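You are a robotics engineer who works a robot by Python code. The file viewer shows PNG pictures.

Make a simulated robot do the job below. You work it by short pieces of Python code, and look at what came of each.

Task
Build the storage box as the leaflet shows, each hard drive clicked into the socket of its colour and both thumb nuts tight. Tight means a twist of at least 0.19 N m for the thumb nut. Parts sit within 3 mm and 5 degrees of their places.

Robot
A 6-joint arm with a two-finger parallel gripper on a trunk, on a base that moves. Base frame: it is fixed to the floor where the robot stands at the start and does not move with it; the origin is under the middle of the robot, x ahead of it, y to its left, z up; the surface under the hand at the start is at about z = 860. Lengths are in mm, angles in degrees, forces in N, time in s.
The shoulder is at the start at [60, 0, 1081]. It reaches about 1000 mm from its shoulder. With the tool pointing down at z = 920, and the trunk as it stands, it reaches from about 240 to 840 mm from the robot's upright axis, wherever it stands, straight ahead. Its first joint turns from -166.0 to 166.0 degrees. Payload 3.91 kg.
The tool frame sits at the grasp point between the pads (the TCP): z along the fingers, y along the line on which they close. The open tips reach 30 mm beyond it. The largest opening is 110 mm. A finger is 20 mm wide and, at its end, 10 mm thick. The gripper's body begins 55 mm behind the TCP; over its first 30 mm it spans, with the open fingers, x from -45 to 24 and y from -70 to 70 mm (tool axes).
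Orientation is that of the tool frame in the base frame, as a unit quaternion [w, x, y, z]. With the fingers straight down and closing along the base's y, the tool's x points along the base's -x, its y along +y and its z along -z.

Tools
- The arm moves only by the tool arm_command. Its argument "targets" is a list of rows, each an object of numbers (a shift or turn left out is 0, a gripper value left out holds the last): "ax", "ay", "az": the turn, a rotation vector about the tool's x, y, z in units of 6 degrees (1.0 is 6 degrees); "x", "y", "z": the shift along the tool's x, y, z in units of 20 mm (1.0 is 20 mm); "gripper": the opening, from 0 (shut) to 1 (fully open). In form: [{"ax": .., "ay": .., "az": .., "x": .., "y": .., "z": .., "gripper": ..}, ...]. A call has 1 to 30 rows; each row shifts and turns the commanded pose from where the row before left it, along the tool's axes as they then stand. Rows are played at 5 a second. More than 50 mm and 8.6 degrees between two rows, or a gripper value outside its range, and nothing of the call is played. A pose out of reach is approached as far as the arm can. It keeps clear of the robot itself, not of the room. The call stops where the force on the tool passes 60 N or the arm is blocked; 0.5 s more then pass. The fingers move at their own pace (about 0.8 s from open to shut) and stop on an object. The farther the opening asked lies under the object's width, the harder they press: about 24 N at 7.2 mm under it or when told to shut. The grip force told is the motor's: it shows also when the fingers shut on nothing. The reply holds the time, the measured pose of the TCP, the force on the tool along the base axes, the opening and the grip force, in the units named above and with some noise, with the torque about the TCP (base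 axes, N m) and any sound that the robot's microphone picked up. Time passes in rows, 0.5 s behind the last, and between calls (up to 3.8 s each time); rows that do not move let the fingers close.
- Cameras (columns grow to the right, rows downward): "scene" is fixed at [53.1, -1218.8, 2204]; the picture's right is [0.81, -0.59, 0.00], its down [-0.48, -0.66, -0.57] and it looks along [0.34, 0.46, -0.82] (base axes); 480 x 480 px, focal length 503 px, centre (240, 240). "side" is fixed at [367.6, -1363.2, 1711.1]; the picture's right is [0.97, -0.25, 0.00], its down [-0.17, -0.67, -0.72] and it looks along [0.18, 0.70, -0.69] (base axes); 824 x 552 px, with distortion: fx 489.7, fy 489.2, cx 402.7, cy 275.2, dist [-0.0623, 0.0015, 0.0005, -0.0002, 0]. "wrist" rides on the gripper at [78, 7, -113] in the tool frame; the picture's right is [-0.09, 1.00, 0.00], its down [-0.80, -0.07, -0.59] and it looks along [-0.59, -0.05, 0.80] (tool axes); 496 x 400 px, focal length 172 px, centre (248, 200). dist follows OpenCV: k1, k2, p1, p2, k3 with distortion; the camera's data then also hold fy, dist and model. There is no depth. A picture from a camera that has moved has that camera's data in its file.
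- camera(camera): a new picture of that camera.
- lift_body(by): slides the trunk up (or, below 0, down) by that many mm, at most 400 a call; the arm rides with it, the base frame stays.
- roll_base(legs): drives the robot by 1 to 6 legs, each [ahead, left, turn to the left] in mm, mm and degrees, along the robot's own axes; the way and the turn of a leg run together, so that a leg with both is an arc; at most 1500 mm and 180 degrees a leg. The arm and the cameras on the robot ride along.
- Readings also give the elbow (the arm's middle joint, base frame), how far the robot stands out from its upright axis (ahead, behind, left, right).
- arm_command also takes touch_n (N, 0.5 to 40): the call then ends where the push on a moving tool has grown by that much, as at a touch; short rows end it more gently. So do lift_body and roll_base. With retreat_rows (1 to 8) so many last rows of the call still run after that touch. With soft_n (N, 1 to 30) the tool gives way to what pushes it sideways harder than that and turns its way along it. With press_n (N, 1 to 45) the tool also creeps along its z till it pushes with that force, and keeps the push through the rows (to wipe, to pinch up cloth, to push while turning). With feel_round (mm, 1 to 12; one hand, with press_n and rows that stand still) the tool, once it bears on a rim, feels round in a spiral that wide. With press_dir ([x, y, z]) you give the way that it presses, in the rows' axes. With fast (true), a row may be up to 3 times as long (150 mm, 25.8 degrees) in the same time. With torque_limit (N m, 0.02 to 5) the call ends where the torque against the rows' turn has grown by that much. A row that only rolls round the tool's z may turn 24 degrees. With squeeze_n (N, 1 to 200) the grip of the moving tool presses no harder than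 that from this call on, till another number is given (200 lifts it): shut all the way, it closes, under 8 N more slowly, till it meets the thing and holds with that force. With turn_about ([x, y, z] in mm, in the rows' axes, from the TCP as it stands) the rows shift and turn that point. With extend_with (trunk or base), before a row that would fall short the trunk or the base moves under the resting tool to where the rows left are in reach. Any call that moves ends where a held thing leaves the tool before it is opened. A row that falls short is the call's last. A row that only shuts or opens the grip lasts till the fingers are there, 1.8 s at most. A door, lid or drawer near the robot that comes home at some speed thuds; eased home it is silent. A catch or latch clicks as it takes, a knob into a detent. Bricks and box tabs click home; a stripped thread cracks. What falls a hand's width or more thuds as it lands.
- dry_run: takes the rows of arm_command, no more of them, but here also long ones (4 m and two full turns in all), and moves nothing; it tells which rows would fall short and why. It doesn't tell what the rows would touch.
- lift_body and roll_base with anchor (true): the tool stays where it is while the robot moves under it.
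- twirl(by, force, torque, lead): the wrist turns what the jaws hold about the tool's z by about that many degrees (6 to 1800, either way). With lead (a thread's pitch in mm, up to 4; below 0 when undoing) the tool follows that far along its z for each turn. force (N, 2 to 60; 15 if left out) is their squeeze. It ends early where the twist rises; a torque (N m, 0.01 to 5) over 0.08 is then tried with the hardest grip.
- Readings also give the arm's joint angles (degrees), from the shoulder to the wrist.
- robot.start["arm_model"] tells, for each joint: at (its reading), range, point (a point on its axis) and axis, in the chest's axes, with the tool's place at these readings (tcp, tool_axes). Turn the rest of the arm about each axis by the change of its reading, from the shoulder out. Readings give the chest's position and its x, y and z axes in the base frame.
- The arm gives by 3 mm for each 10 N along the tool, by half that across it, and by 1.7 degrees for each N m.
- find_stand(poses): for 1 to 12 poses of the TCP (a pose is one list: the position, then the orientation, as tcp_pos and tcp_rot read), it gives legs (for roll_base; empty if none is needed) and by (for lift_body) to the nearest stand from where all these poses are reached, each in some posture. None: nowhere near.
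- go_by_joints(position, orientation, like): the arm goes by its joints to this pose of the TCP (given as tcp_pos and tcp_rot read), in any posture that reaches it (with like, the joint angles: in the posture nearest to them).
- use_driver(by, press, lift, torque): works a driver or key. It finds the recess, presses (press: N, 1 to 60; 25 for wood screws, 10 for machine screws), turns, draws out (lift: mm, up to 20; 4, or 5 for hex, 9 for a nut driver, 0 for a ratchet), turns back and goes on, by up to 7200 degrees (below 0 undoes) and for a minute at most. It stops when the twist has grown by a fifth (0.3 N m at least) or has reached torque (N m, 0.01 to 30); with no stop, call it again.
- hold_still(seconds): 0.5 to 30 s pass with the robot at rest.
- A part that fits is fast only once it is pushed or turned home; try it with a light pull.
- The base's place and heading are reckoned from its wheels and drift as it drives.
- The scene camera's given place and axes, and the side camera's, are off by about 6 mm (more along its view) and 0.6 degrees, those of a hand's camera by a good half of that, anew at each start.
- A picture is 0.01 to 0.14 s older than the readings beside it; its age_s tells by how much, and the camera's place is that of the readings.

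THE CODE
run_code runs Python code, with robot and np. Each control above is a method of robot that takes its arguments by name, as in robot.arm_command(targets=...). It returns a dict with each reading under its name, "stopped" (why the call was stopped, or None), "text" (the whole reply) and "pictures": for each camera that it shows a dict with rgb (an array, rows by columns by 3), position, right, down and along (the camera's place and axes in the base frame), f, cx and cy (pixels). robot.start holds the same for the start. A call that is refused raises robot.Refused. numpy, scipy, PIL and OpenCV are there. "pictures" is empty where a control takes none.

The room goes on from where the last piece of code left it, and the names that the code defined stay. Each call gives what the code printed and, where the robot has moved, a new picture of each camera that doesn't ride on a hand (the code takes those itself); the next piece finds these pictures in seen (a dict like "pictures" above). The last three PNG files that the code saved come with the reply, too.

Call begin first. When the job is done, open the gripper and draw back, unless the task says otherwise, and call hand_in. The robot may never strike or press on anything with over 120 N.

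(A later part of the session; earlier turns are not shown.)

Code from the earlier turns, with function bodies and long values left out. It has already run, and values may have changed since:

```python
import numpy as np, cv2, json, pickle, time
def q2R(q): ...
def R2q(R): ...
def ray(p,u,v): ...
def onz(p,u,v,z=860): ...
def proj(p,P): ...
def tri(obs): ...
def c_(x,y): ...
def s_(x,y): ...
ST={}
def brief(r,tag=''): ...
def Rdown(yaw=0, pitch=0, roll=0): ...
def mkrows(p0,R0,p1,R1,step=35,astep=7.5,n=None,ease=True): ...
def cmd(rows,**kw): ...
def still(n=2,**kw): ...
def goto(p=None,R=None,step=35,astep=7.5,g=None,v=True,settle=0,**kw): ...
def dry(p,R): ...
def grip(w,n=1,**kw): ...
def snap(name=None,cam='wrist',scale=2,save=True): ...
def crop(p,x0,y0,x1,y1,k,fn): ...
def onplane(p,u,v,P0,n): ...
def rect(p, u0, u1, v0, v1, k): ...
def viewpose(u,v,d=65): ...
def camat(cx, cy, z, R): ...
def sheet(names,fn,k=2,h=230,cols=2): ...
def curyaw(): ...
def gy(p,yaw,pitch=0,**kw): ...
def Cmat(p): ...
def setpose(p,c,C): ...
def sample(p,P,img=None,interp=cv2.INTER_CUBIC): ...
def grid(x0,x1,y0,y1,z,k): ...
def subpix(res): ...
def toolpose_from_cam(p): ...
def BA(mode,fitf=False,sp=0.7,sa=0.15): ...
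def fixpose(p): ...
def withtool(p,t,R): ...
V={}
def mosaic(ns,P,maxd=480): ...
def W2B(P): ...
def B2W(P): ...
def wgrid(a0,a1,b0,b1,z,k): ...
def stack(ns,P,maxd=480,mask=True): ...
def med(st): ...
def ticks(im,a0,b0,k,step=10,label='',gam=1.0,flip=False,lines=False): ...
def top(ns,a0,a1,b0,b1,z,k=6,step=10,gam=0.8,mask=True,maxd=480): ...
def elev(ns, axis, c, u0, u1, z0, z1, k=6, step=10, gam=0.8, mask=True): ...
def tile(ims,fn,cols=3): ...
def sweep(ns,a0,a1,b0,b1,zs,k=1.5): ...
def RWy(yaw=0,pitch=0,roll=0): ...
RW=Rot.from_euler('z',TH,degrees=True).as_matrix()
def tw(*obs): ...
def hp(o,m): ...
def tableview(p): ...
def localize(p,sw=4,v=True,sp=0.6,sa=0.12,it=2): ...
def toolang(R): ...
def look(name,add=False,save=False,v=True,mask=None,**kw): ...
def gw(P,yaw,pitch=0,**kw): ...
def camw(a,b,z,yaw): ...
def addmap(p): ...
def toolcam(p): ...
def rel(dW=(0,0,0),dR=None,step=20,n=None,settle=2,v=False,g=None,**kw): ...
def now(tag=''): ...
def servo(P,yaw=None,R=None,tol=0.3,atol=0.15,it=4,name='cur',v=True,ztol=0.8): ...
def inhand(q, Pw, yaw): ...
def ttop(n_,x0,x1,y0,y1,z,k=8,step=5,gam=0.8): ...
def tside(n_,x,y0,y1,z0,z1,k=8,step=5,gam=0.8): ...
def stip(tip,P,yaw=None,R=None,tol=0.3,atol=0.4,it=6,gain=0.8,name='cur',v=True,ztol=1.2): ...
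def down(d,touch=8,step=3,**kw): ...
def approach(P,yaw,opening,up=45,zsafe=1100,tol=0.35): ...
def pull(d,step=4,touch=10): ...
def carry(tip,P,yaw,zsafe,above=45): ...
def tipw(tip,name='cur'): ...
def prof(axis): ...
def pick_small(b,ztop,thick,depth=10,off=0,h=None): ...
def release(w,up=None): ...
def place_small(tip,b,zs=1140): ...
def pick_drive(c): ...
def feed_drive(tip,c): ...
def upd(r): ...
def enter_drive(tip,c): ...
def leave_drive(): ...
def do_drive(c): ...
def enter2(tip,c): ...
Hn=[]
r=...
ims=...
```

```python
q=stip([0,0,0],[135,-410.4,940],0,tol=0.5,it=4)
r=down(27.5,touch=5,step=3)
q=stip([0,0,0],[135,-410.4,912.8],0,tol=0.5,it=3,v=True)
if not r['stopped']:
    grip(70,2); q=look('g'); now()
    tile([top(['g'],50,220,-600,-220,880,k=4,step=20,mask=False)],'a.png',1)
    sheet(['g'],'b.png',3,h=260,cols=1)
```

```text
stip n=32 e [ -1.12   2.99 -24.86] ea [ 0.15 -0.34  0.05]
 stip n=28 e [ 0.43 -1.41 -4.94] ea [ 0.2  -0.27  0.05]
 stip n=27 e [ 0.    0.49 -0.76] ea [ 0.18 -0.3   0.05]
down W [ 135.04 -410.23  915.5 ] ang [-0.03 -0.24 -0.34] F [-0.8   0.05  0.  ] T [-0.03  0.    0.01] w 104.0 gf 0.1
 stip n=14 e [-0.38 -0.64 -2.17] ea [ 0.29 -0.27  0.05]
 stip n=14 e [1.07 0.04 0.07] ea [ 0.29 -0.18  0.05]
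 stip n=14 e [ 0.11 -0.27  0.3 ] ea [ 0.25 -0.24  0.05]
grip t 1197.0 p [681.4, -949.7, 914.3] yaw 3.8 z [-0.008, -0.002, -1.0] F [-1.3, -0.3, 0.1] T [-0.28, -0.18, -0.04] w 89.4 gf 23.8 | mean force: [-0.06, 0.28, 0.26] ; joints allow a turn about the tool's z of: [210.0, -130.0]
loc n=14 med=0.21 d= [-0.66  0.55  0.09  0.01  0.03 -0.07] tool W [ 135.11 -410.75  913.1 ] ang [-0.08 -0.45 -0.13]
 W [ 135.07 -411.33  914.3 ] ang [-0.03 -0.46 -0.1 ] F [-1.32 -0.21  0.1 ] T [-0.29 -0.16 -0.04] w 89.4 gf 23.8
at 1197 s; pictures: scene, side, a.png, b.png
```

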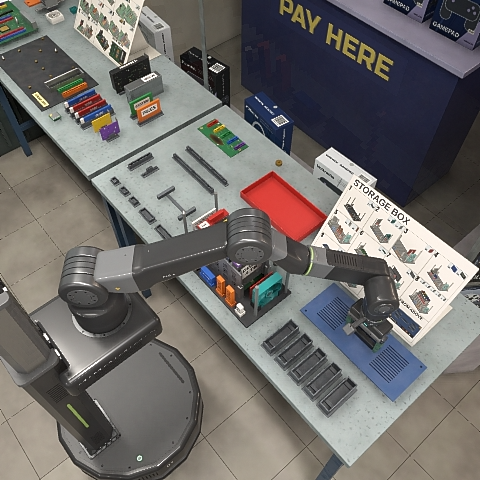

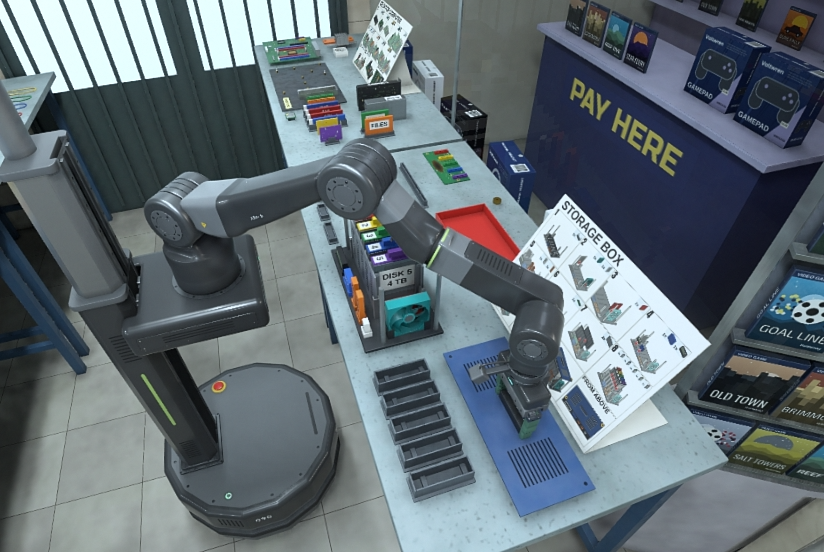

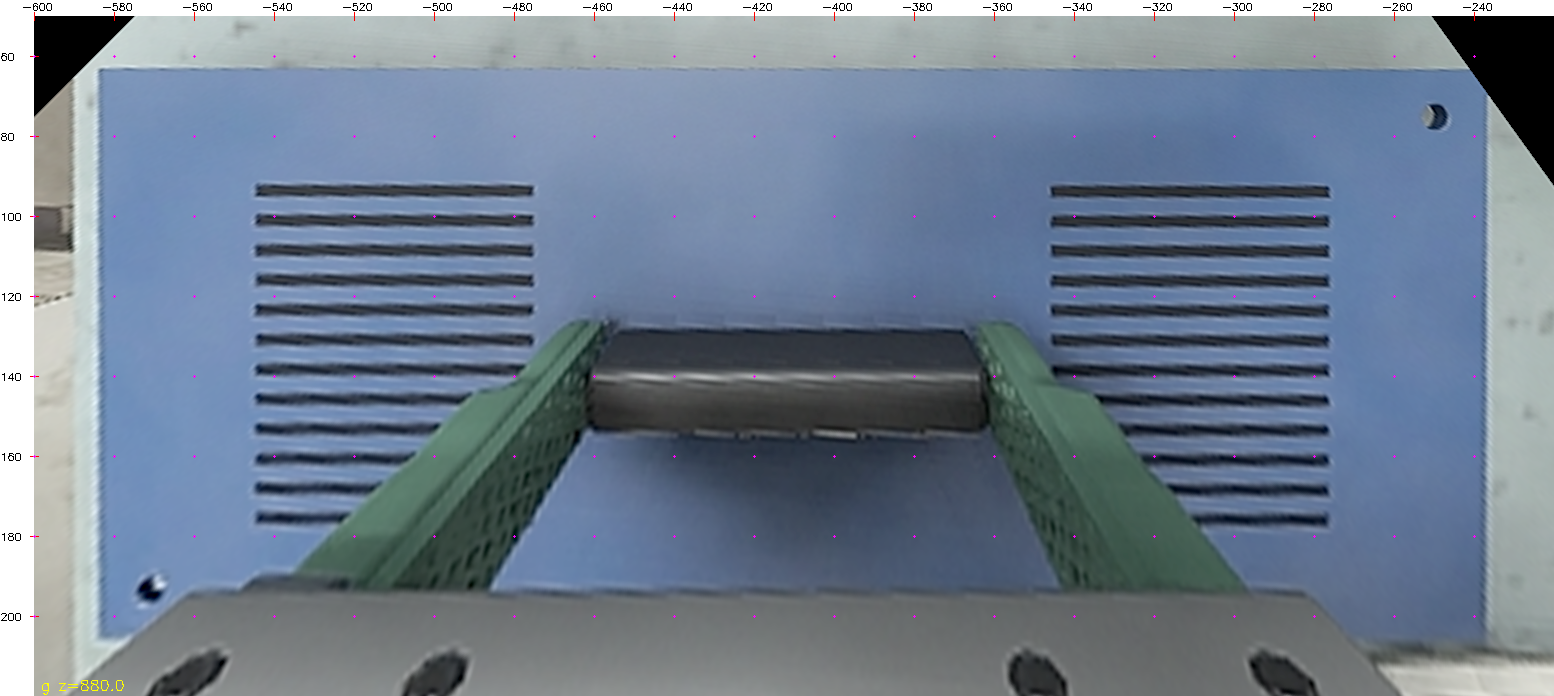

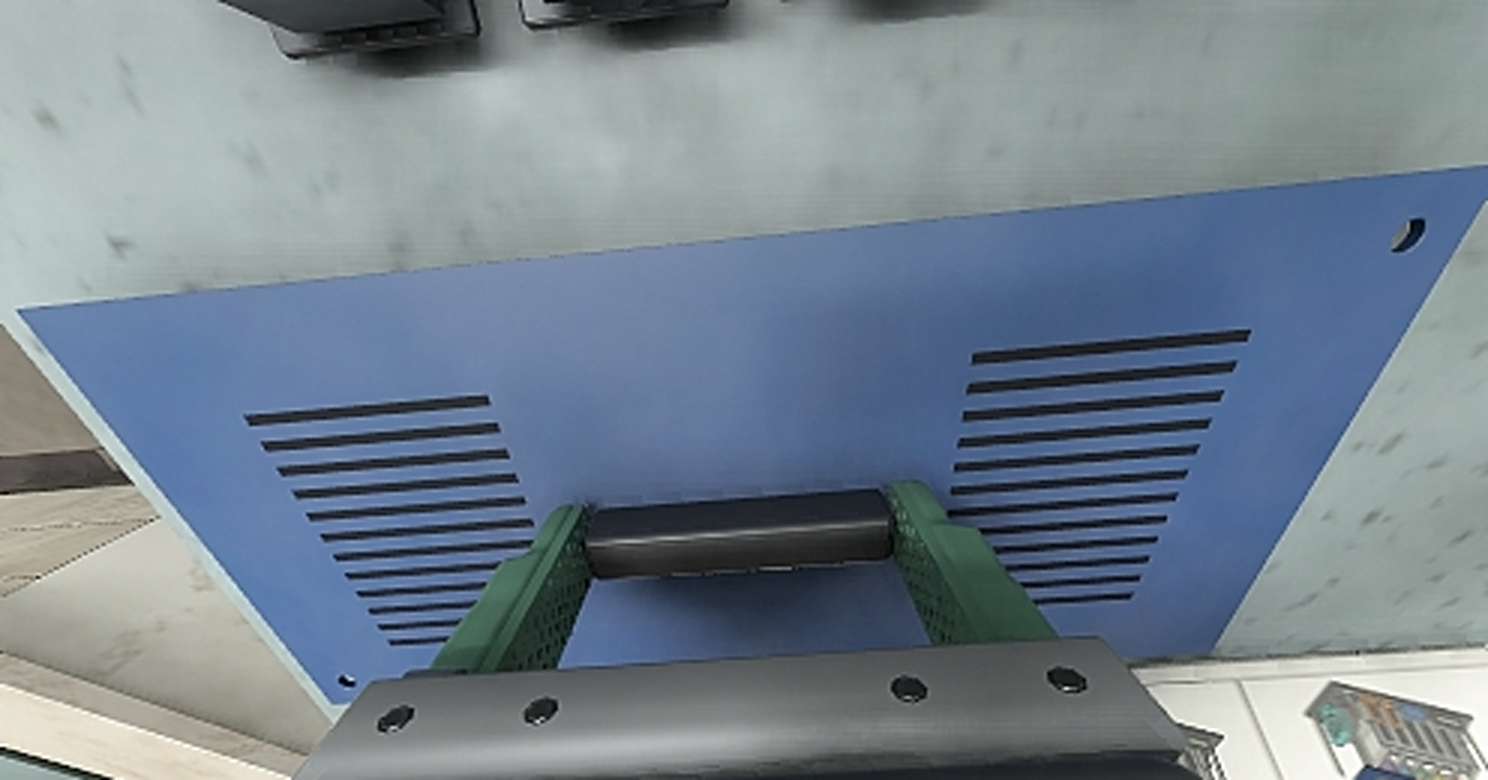

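```python
r=pull(20,step=2,touch=14)
if not r['stopped']:
    q=look('g2'); now()
    t,Rl=inhand(V['g'],[134.8,-410.4,880],0); print(t,Rl)
    tile([ttop('g',-80,80,-185,185,t[2],k=4,step=20),ttop('g2',-80,80,-185,185,t[2],k=4,step=20)],'a.png',1)
```

```text
pull W [ 134.48 -411.09  932.9 ] ang [-0.03 -0.46 -0.1 ] F [ 0.26 -0.62 -3.3 ] T [0.01 0.01 0.02] w 89.4 gf 23.8
loc n=18 med=0.10 d= [ 0.01 -0.04 -0.07  0.01 -0.03 -0.03] tool W [ 135.16 -411.03  933.09] ang [-0.05 -0.4  -0.12]
 W [ 134.48 -411.09  932.9 ] ang [-0.03 -0.46 -0.1 ] F [ 0.26 -0.62 -3.3 ] T [0.01 0.01 0.02] w 89.4 gf 23.8
[ 0.04  0.43 33.1 ] [[-1.    0.    0.01]
 [ 0.    1.   -0.  ]
 [-0.01 -0.   -1.  ]]
at 1200 s; pictures: scene, side, a.png
```

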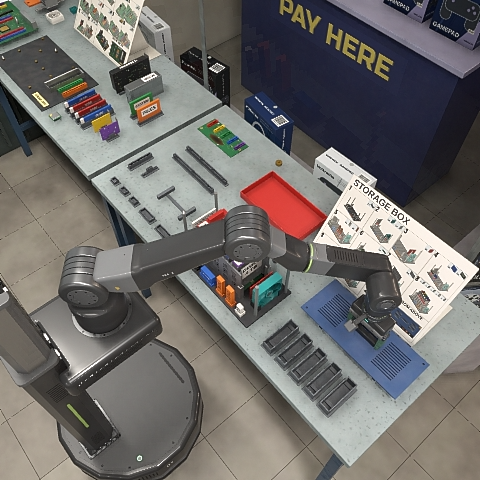

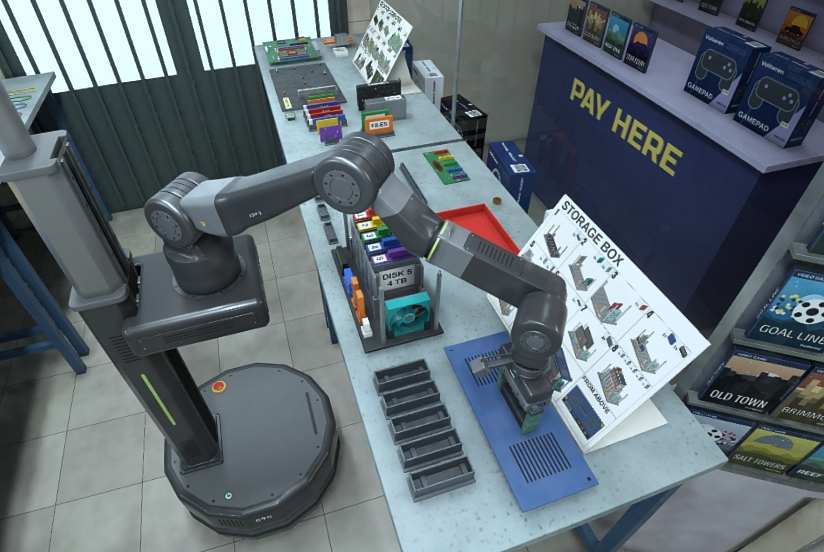

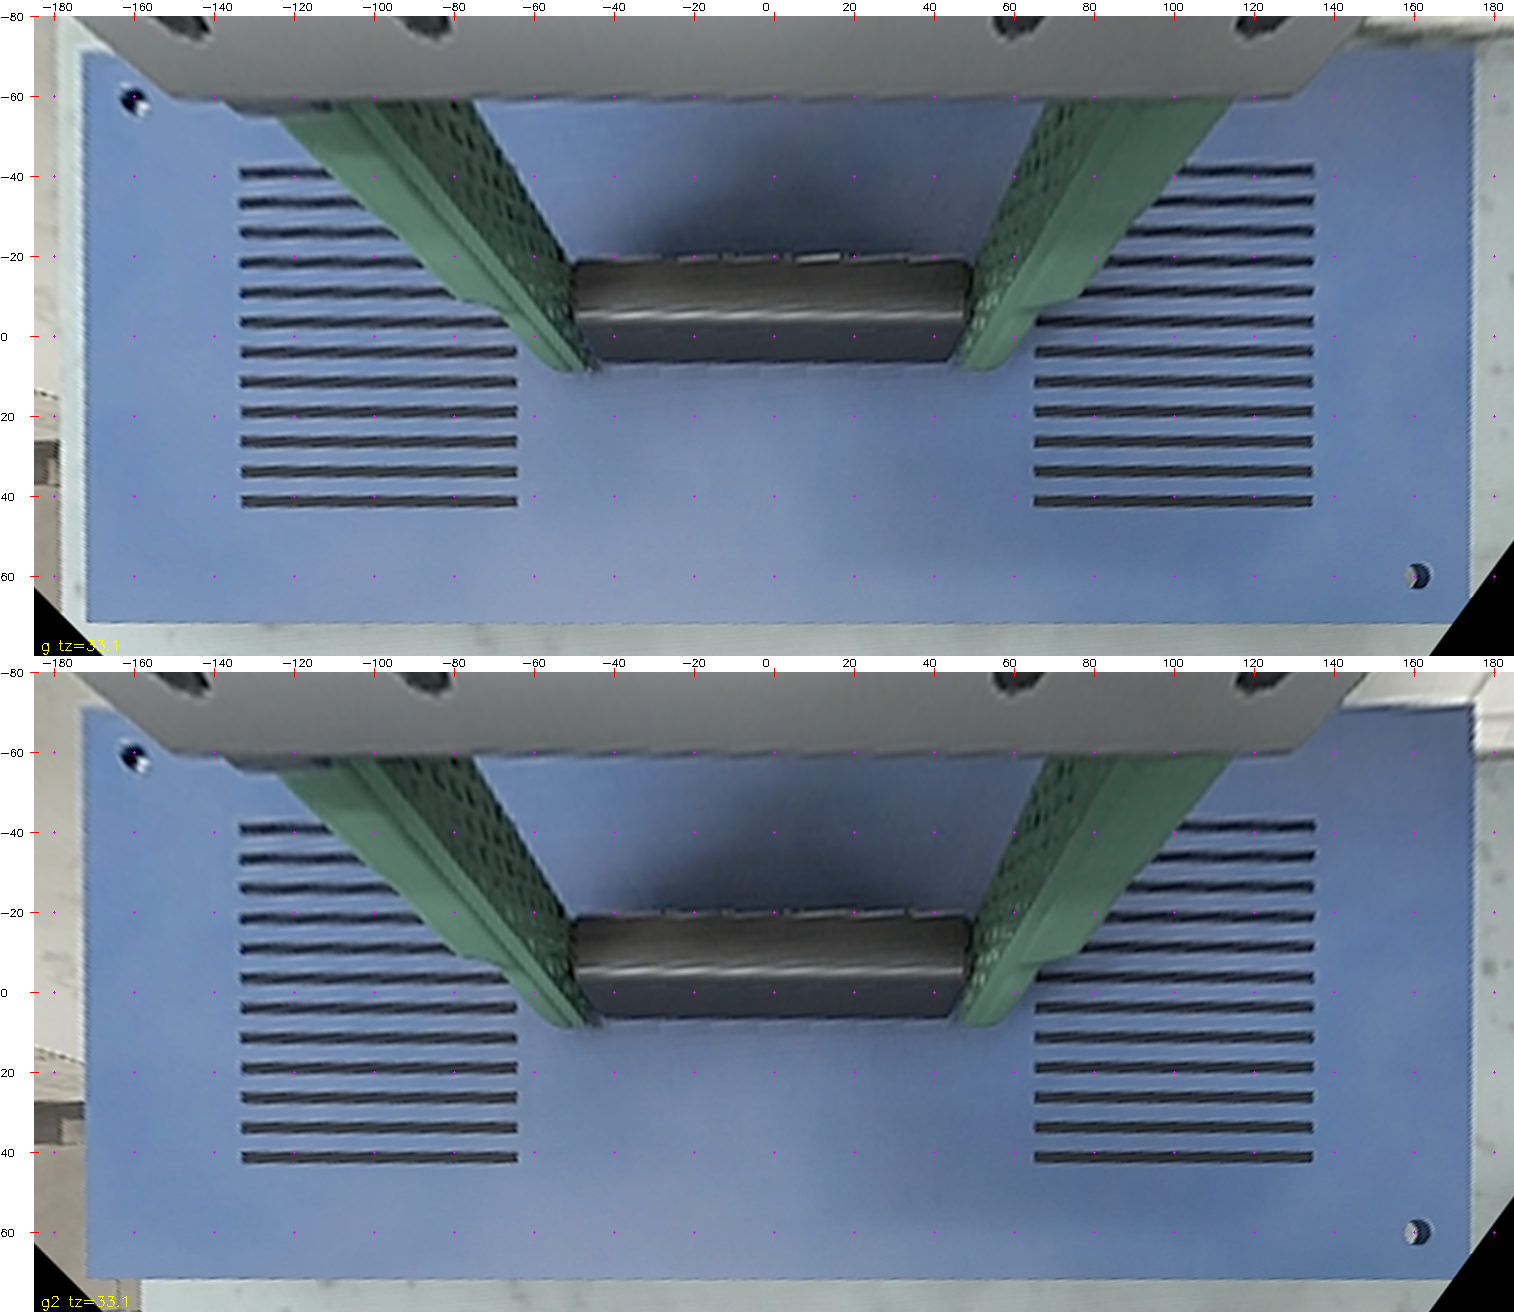

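```python
r=rel([0,0,1118-B2W(ST['p'])[2]],step=15,touch_n=6,v=True)
if not r['stopped']:
    r=gw([15,-0.8,1118],0,settle=3,step=20)
    q=look('l0'); now()
    sheet(['l0'],'b.png',3,h=260,cols=1)
```

```text
t 1207.7 p [679.3, -948.4, 1118.4] yaw 3.8 z [-0.008, -0.002, -1.0] F [0.0, 0.0, -3.1] T [-0.03, -0.03, 0.0] w 89.4 gf 24.0 | mean force: [-0.02, -0.08, -3.27] ; joints allow a turn about the tool's z of: [210.0, -130.0]
 t 1214.0 p [535.3, -549.1, 1117.5] yaw 4.1 z [-0.004, -0.0, -1.0] F [0.1, 0.8, -3.0] T [0.03, 0.01, -0.01] w 89.4 gf 24.3 | mean force: [0.12, 0.12, -3.55] ; joints allow a turn about the tool's z of: [170.0, -160.0]
loc n=25 med=0.10 d= [ 0.28 -0.17  0.01  0.01 -0.03  0.05] tool W [  16.35   -1.43 1117.19] ang [ 0.36 -0.11  0.05]
 W [  15.91   -1.91 1117.5 ] ang [ 0.32 -0.23  0.01] F [ 0.15  0.79 -3.  ] T [ 0.03  0.01 -0.01] w 89.4 gf 24.3
at 1214 s; pictures: scene, side, b.png
```

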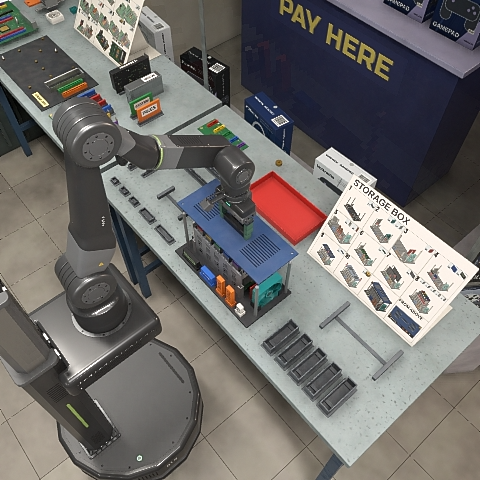

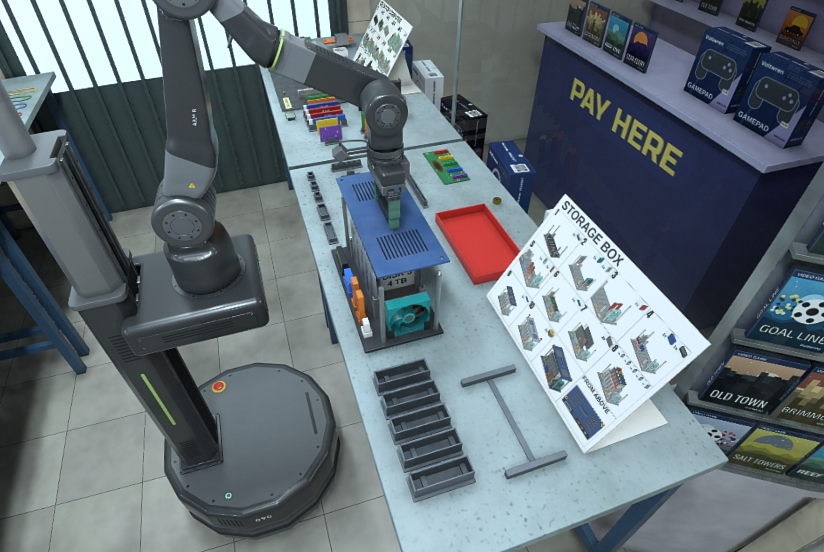

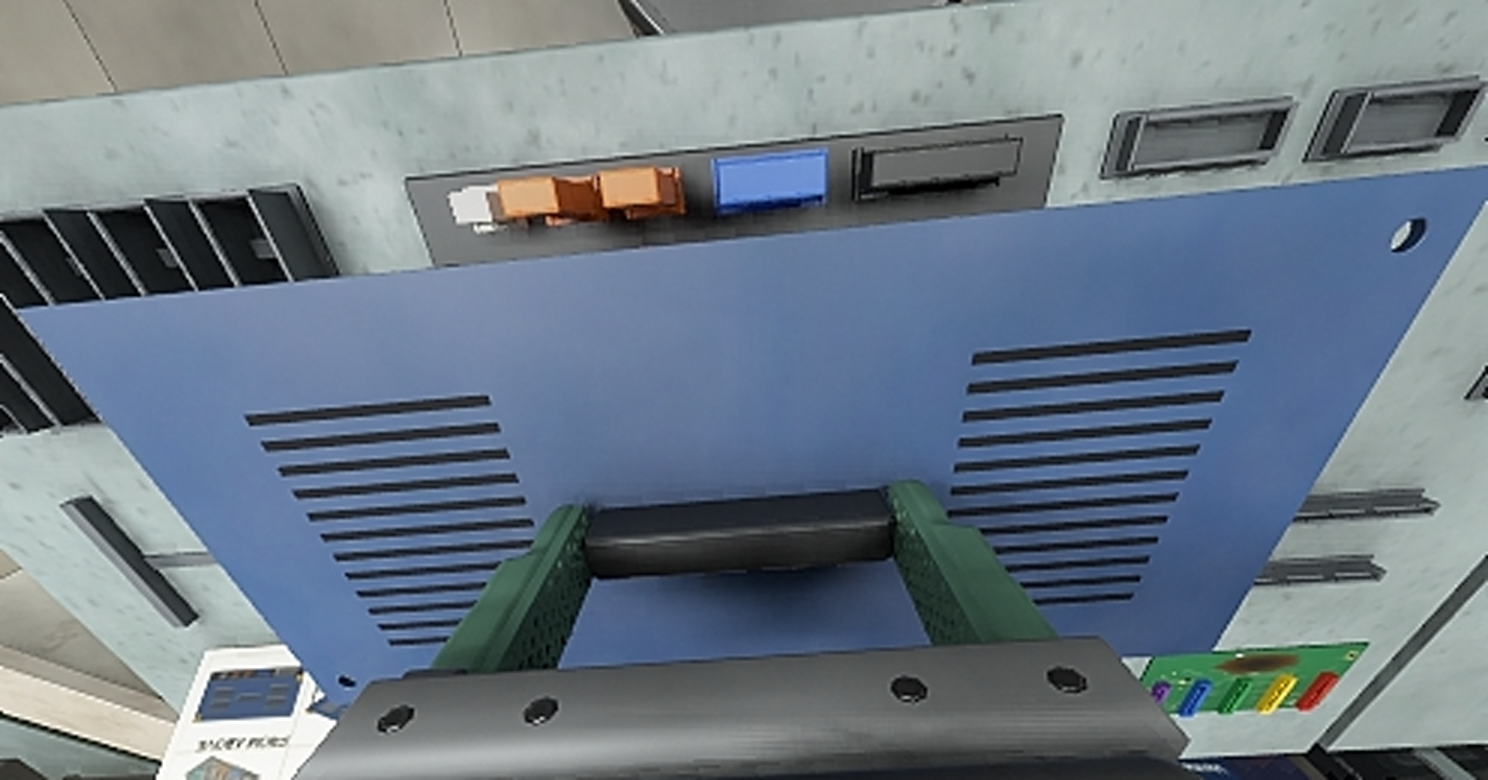

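```python
ltip=np.array([0.1,0.55,36.3])
Rlt=RW@Rl.T
print(toolang(Rlt))
r=down(20,touch=3,step=3)
q=stip(ltip,[15.0,-0.4,1054],R=Rlt,tol=0.3,atol=0.12,it=10)
def holes(q):
    return [B2W(q['t']+q['Rt']@(ltip+Rl@np.array(d))) for d in ([-60,162,0],[60,-162,0])]
print(holes(q)); now()
```

```text
[-0.08 -0.45 -0.13]
down W [  15.14   -2.86 1098.2 ] ang [ 0.32 -0.23  0.01] F [-0.69  0.15 -3.  ] T [0.01 0.02 0.  ] w 89.4 gf 23.9
 stip n=25 e [-0.24  1.21 -6.94] ea [-0.21  0.29 -0.44]
 stip n=20 e [-1.31 -0.48 -0.12] ea [0.17 0.65 0.07]
 stip n=20 e [0.3  0.72 0.63] ea [ 0.19 -0.06  0.09]
 stip n=23 e [ 0.35  0.62 -0.58] ea [-0.14 -0.61  0.07]
 stip n=21 e [-0.37 -0.07  0.02] ea [-0.25  0.15  0.07]
 stip n=22 e [ 0.43 -0.35 -0.53] ea [0.05 0.44 0.09]
 stip n=23 e [-0.12 -0.17  1.4 ] ea [ 0.15 -0.32 -0.27]
 stip n=21 e [ 0.32 -0.22 -0.35] ea [-0.21  0.03  0.21]
 stip n=21 e [0.13 0.16 1.47] ea [ 0.24 -0.15 -0.11]
 stip n=24 e [ 0.29  0.14 -0.89] ea [-0.18  0.21 -0.13]
 stip n=23 e [ 0.41  0.09 -0.84] ea [-0.18  0.21 -0.13]
[array([ -45.77,  161.37, 1055.14]), array([  74.96, -162.36, 1054.54])]
 W [  14.99   -0.65 1091.2 ] ang [-0.03 -0.11  0.  ] F [ 0.3  -0.02 -3.1 ] T [-0.02 -0.02  0.01] w 89.4 gf 24.0
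at 1225 s; pictures: scene, side
```

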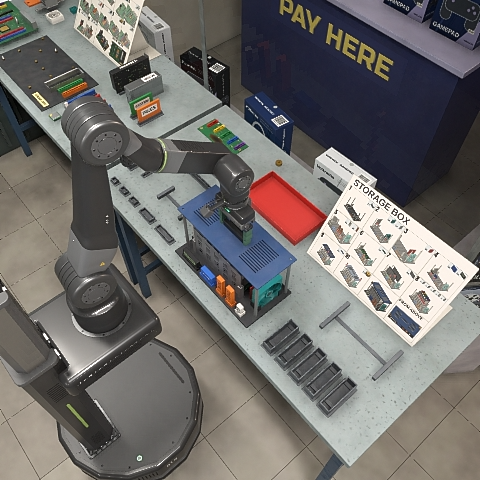

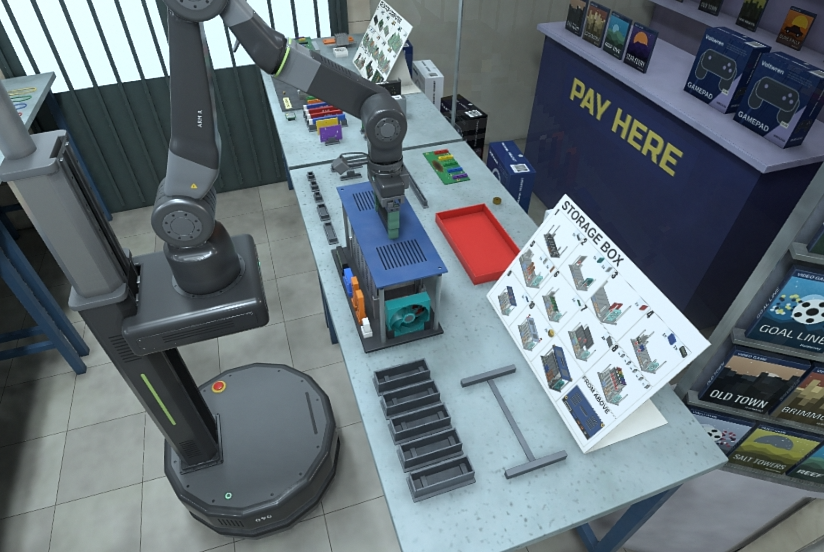

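```python
r=rel([0.3,0,-10],n=12,touch_n=3,v=True)
q=look('l1',v=False); print(holes(q)); now()
sheet(['l1'],'b.png',3,h=260,cols=1)
```

```text
t 1228.0 p [535.0, -548.3, 1081.0] yaw 3.8 z [-0.002, -0.0, -1.0] F [-0.6, -0.2, -4.2] T [-0.01, 0.01, -0.04] w 89.4 gf 23.6 | mean force: [0.56, -0.21, -3.46] ; joints allow a turn about the tool's z of: [170.0, -160.0]
[array([ -44.74,  161.65, 1044.62]), array([  75.78, -162.16, 1044.26])]
 W [  15.66   -1.09 1081.  ] ang [-0.03 -0.11  0.  ] F [-0.61 -0.16 -4.2 ] T [-0.01  0.01 -0.04] w 89.4 gf 23.6
at 1228 s; pictures: scene, side, b.png
```

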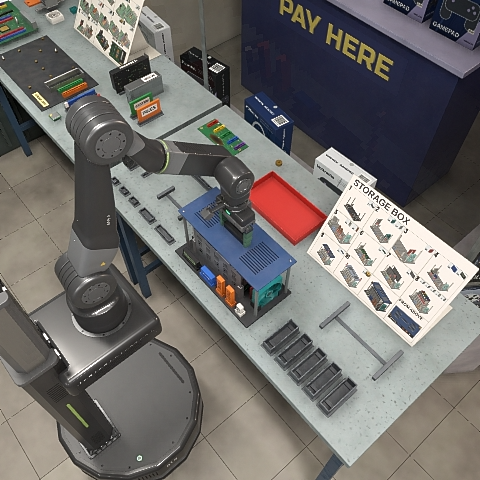

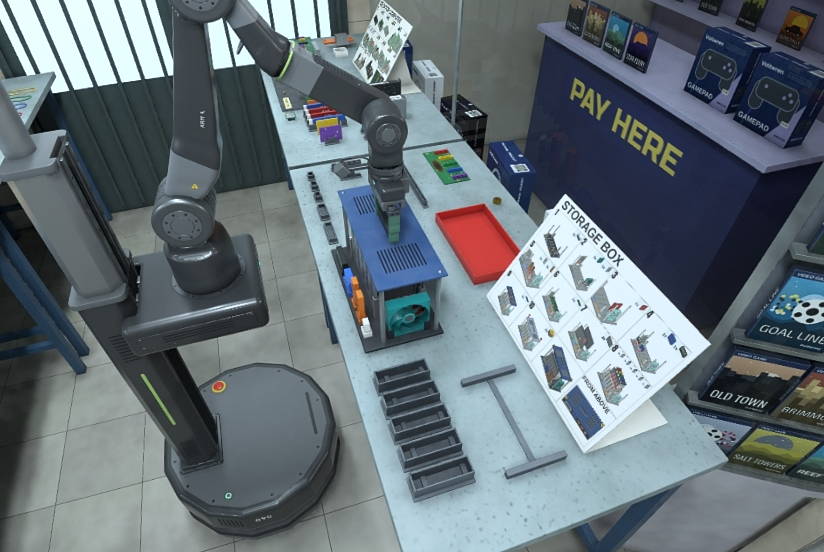

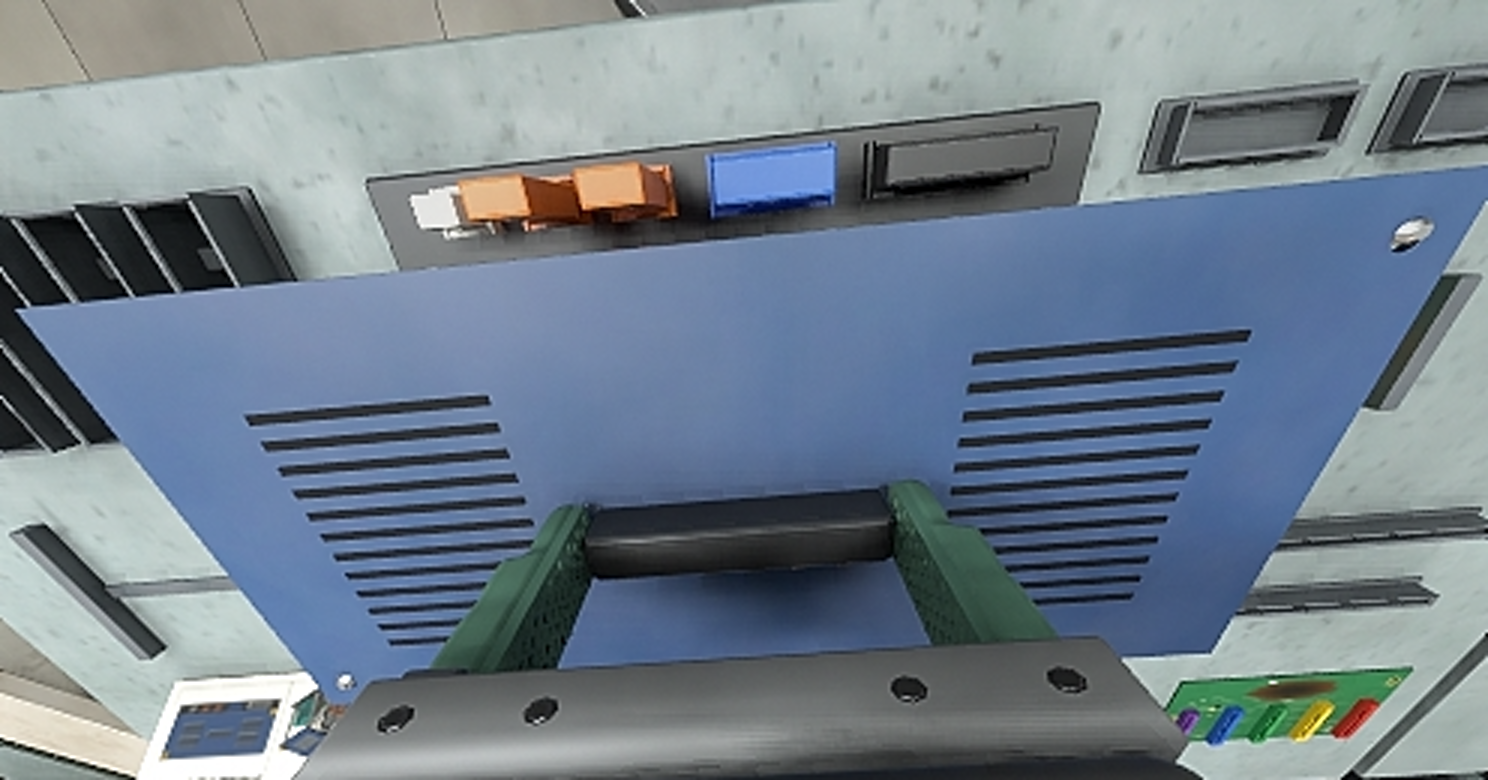

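```python
r=rel([-0.3,0,-11],n=14,touch_n=5,v=True)
q=look('l2',v=False); print(holes(q)); now()
sheet(['l2'],'b.png',3,h=260,cols=1)
```

```text
t 1231.0 p [533.9, -548.5, 1075.5] yaw 3.8 z [-0.002, -0.002, -1.0] F [-0.1, 0.3, -3.7] T [0.04, -0.01, -0.01] w 89.4 gf 24.0 | joints allow a turn about the tool's z of: [170.0, -160.0] ; stopped in row 12: the force on the tool changed by as much as was asked; the commanded pose now lies on the row's line, as far along as the tool got
[array([ -44.77,  162.  , 1038.72]), array([  75.5 , -161.9 , 1039.28])]
 W [  14.55   -1.22 1075.5 ] ang [-0.03 -0.12 -0.11] F [-0.08  0.31 -3.7 ] T [ 0.04 -0.01 -0.01] w 89.4 gf 24.0
at 1231 s; pictures: scene, side, b.png
```

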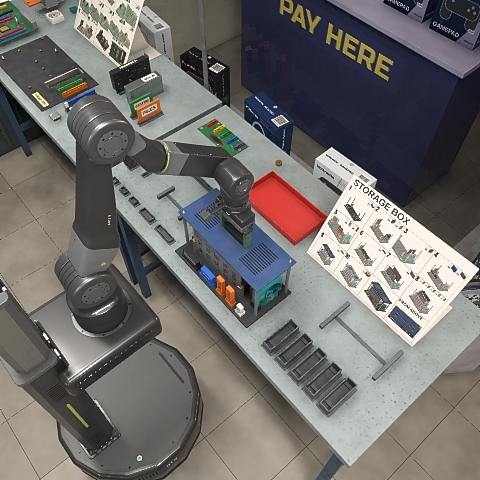

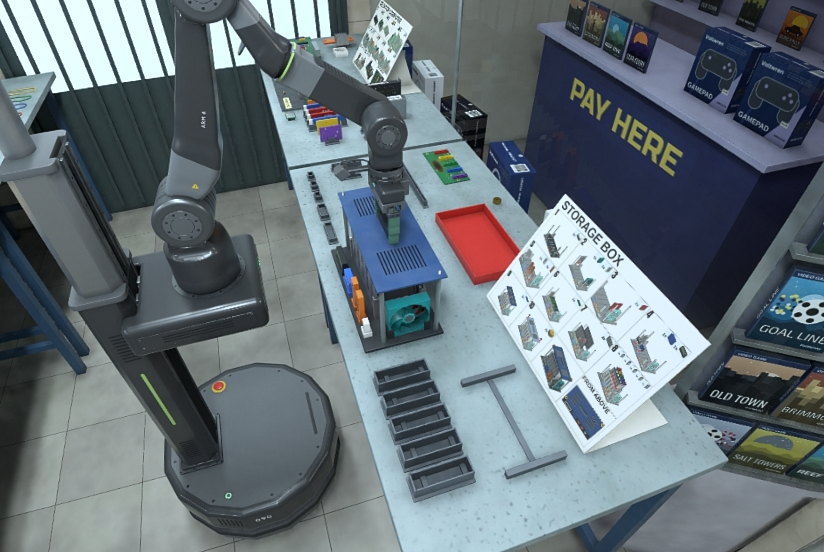

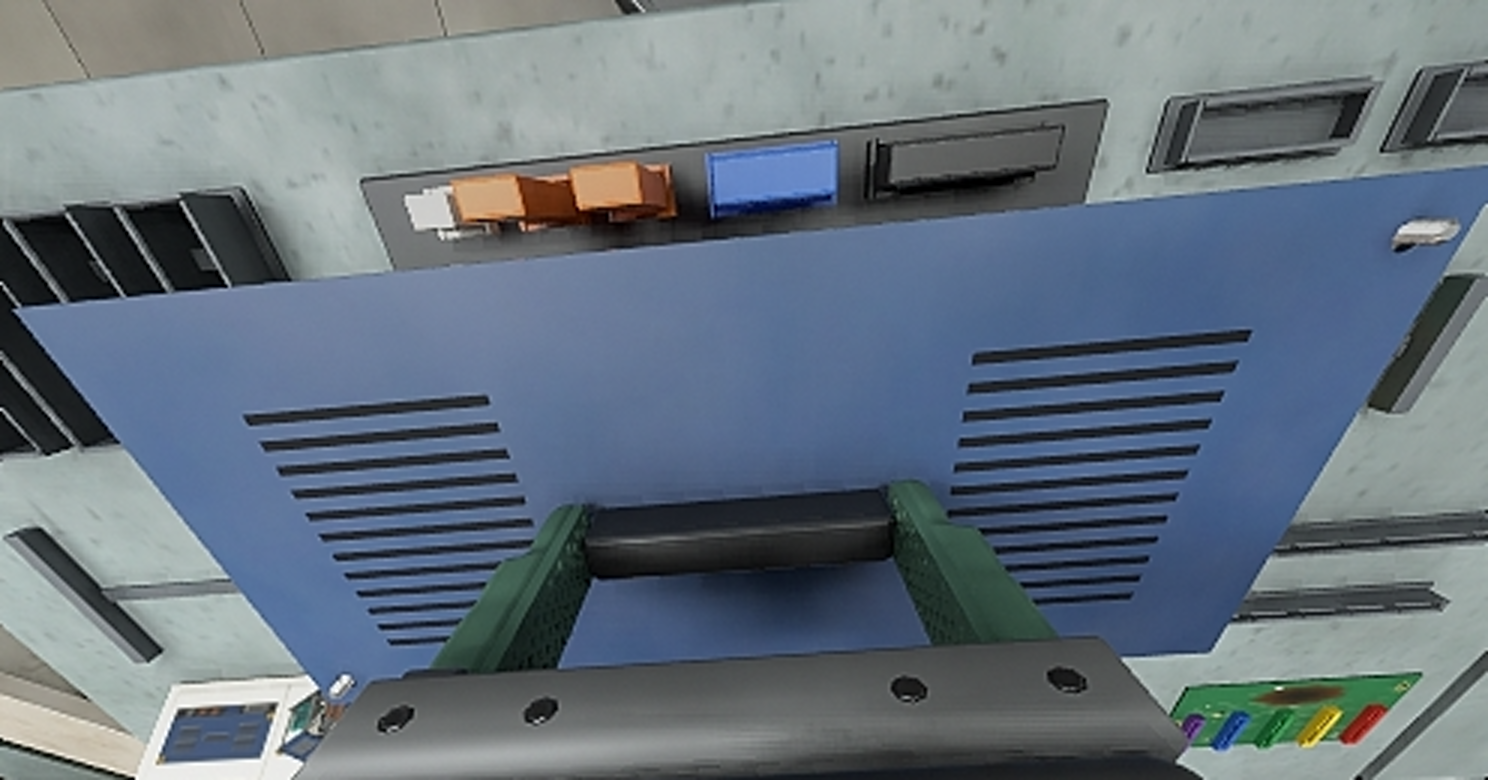

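```python
r=still(10,press_n=8); brief(r)
q=look('l3',v=False); print(holes(q)); now()
r=still(5,press_n=4); grip(104,1); r=rel([0,0,36],n=9,touch_n=5,v=True)
if not r['stopped']:
    rel([0,0,30]); q=look('l4')
    sheet(['l4'],'b.png',3,h=260,cols=1)
```

```text
t 1233.1 p [533.2, -548.8, 1075.2] yaw 3.8 z [-0.002, -0.0, -1.0] F [-1.3, -1.5, 2.5] T [0.19, 0.18, 0.08] w 89.4 gf 24.0 | mean force: [-0.52, -0.29, 3.6] ; joints allow a turn about the tool's z of: [170.0, -160.0]
[array([ -45.58,  161.38, 1038.78]), array([  75.07, -162.38, 1038.7 ])]
 W [  13.83   -1.47 1075.2 ] ang [-0.03 -0.11  0.  ] F [-1.4  -1.41  2.5 ] T [0.2  0.17 0.08] w 89.4 gf 24.0
grip t 1235.3 p [534.4, -547.8, 1073.4] yaw 3.8 z [-0.004, -0.002, -1.0] F [0.0, -0.4, -0.7] T [0.0, 0.01, 0.0] w 103.9 gf 0.0 | mean force: [-0.15, 0.36, -0.21] ; joints allow a turn about the tool's z of: [170.0, -160.0]
 t 1237.7 p [534.2, -548.0, 1110.8] yaw 3.8 z [-0.004, -0.002, -1.0] F [0.1, 0.0, 0.5] T [0.02, 0.02, -0.04] w 103.9 gf 0.2 | mean force: [0.41, 0.01, -0.2] ; joints allow a turn about the tool's z of: [170.0, -160.0]
loc n=31 med=0.11 d= [-0.03  0.68 -0.34  0.04  0.    0.02] tool W [  15.18   -1.68 1140.26] ang [ 0.   -0.24 -0.03]
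at 1239 s; pictures: scene, side, b.png
```

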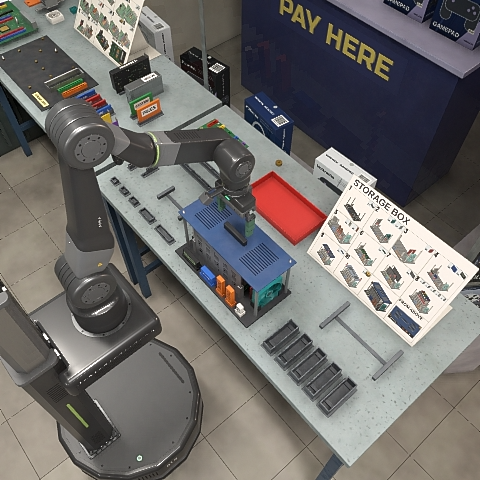

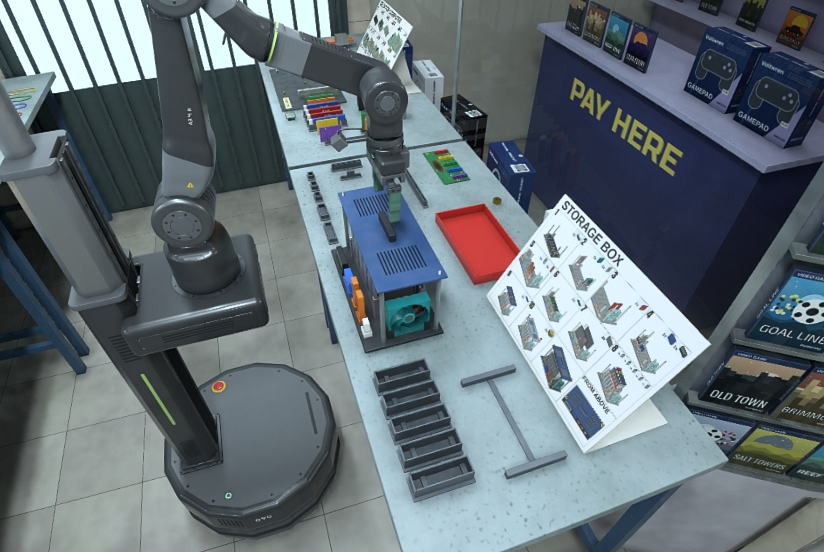

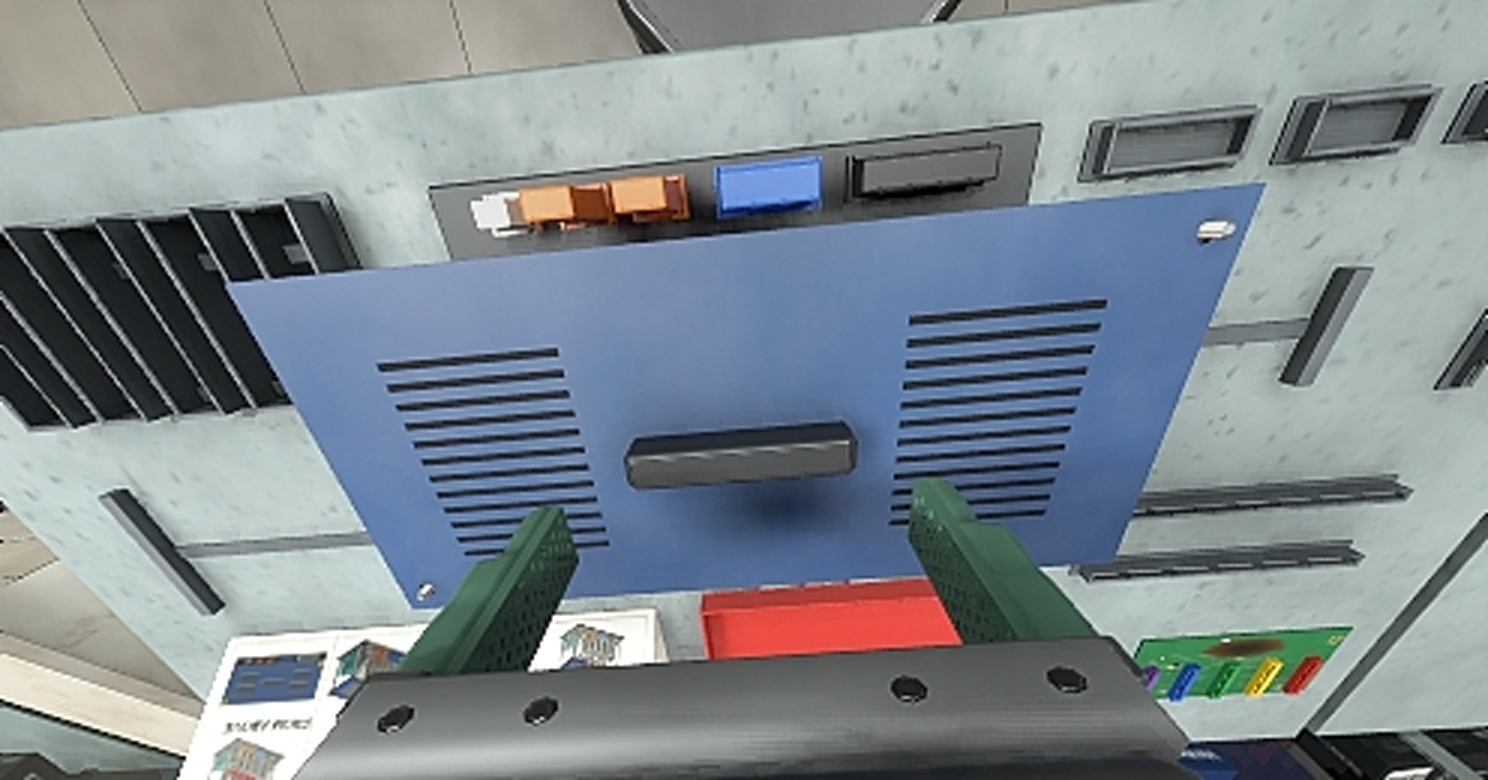

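```python
print(RW.T@RWy(0,15)); print(RW.T@RWy(-90,15))
print(B2W([72.5,-477.2,0]))
r=gw((200,100,1150),0,settle=0,v=False)
Nn=[]
for i,(P,yw,pt) in enumerate([((290,80,1040),0,0),((340,200,1000),0,0),((340,60,1000),-90,0)]):
    print(dry(W2B(P),RWy(yw,pt)))
```

```text
[[-0.97  0.    0.26]
 [-0.    1.   -0.  ]
 [-0.26  0.   -0.97]]
[[-0.    1.    0.  ]
 [ 0.97  0.   -0.26]
 [-0.26  0.   -0.97]]
[-441.09  100.58    0.  ]
every row is in reach
every row is in reach
every row is in reach
at 1241 s; pictures: scene, side
```

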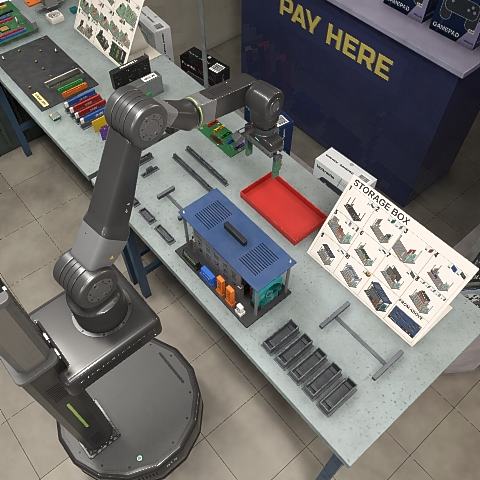

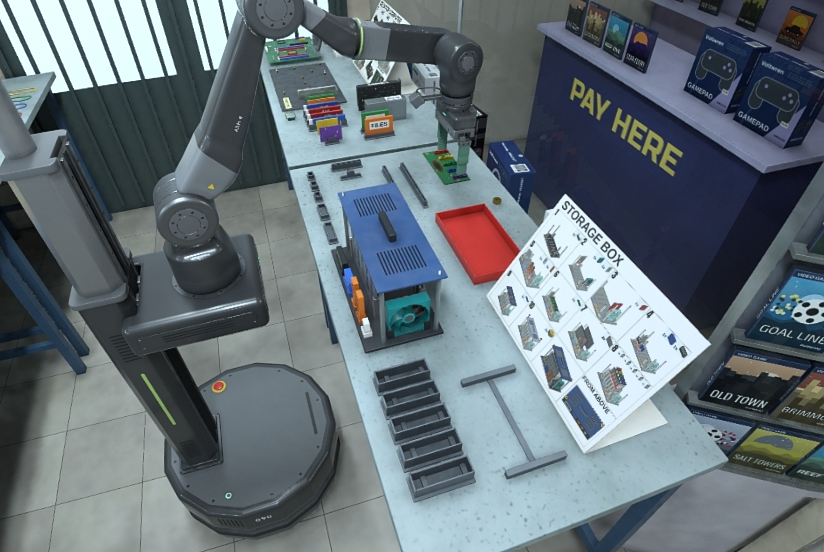

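```python
for i,(P,yw,pt) in enumerate([((300,80,1060),0,0),((350,200,1000),0,0),((350,100,1000),0,0),((340,60,1010),-90,0),((280,60,1100),-90,0)]):
    r=gw(P,yw,pt,settle=3,v=False)
    if r['stopped']: print(r['stopped']); break
    look('N%d'%i); Nn.append('N%d'%i)
sheet(Nn[:4],'a.png',2,h=300); sheet(Nn[4:],'b.png',2,h=400,cols=1)
```

```text
loc n=93 med=0.22 d= [ 0.98 -0.76  0.56 -0.02 -0.    0.  ] tool W [ 302.18   78.85 1055.11] ang [-0.06  0.26 -0.02]
loc n=63 med=0.19 d= [-0.04  0.15 -0.53  0.08  0.06  0.04] tool W [ 350.15  201.39 1002.04] ang [-0.05  0.14  0.04]
loc n=69 med=0.18 d= [ 0.39 -0.29 -0.09 -0.01 -0.   -0.09] tool W [351.38  99.1  998.88] ang [-0.04 -0.28  0.26]
loc n=32 med=0.16 d= [ 0.4   0.28  0.01  0.   -0.02  0.08] tool W [ 340.03   61.17 1011.26] ang [-90.07  -0.04  -0.45]
loc n=55 med=0.15 d= [ 0.57  0.03  0.3  -0.02 -0.05  0.06] tool W [ 280.63   59.13 1099.7 ] ang [-90.05  -0.09   0.26]
at 1253 s; pictures: scene, side, a.png, b.png
```

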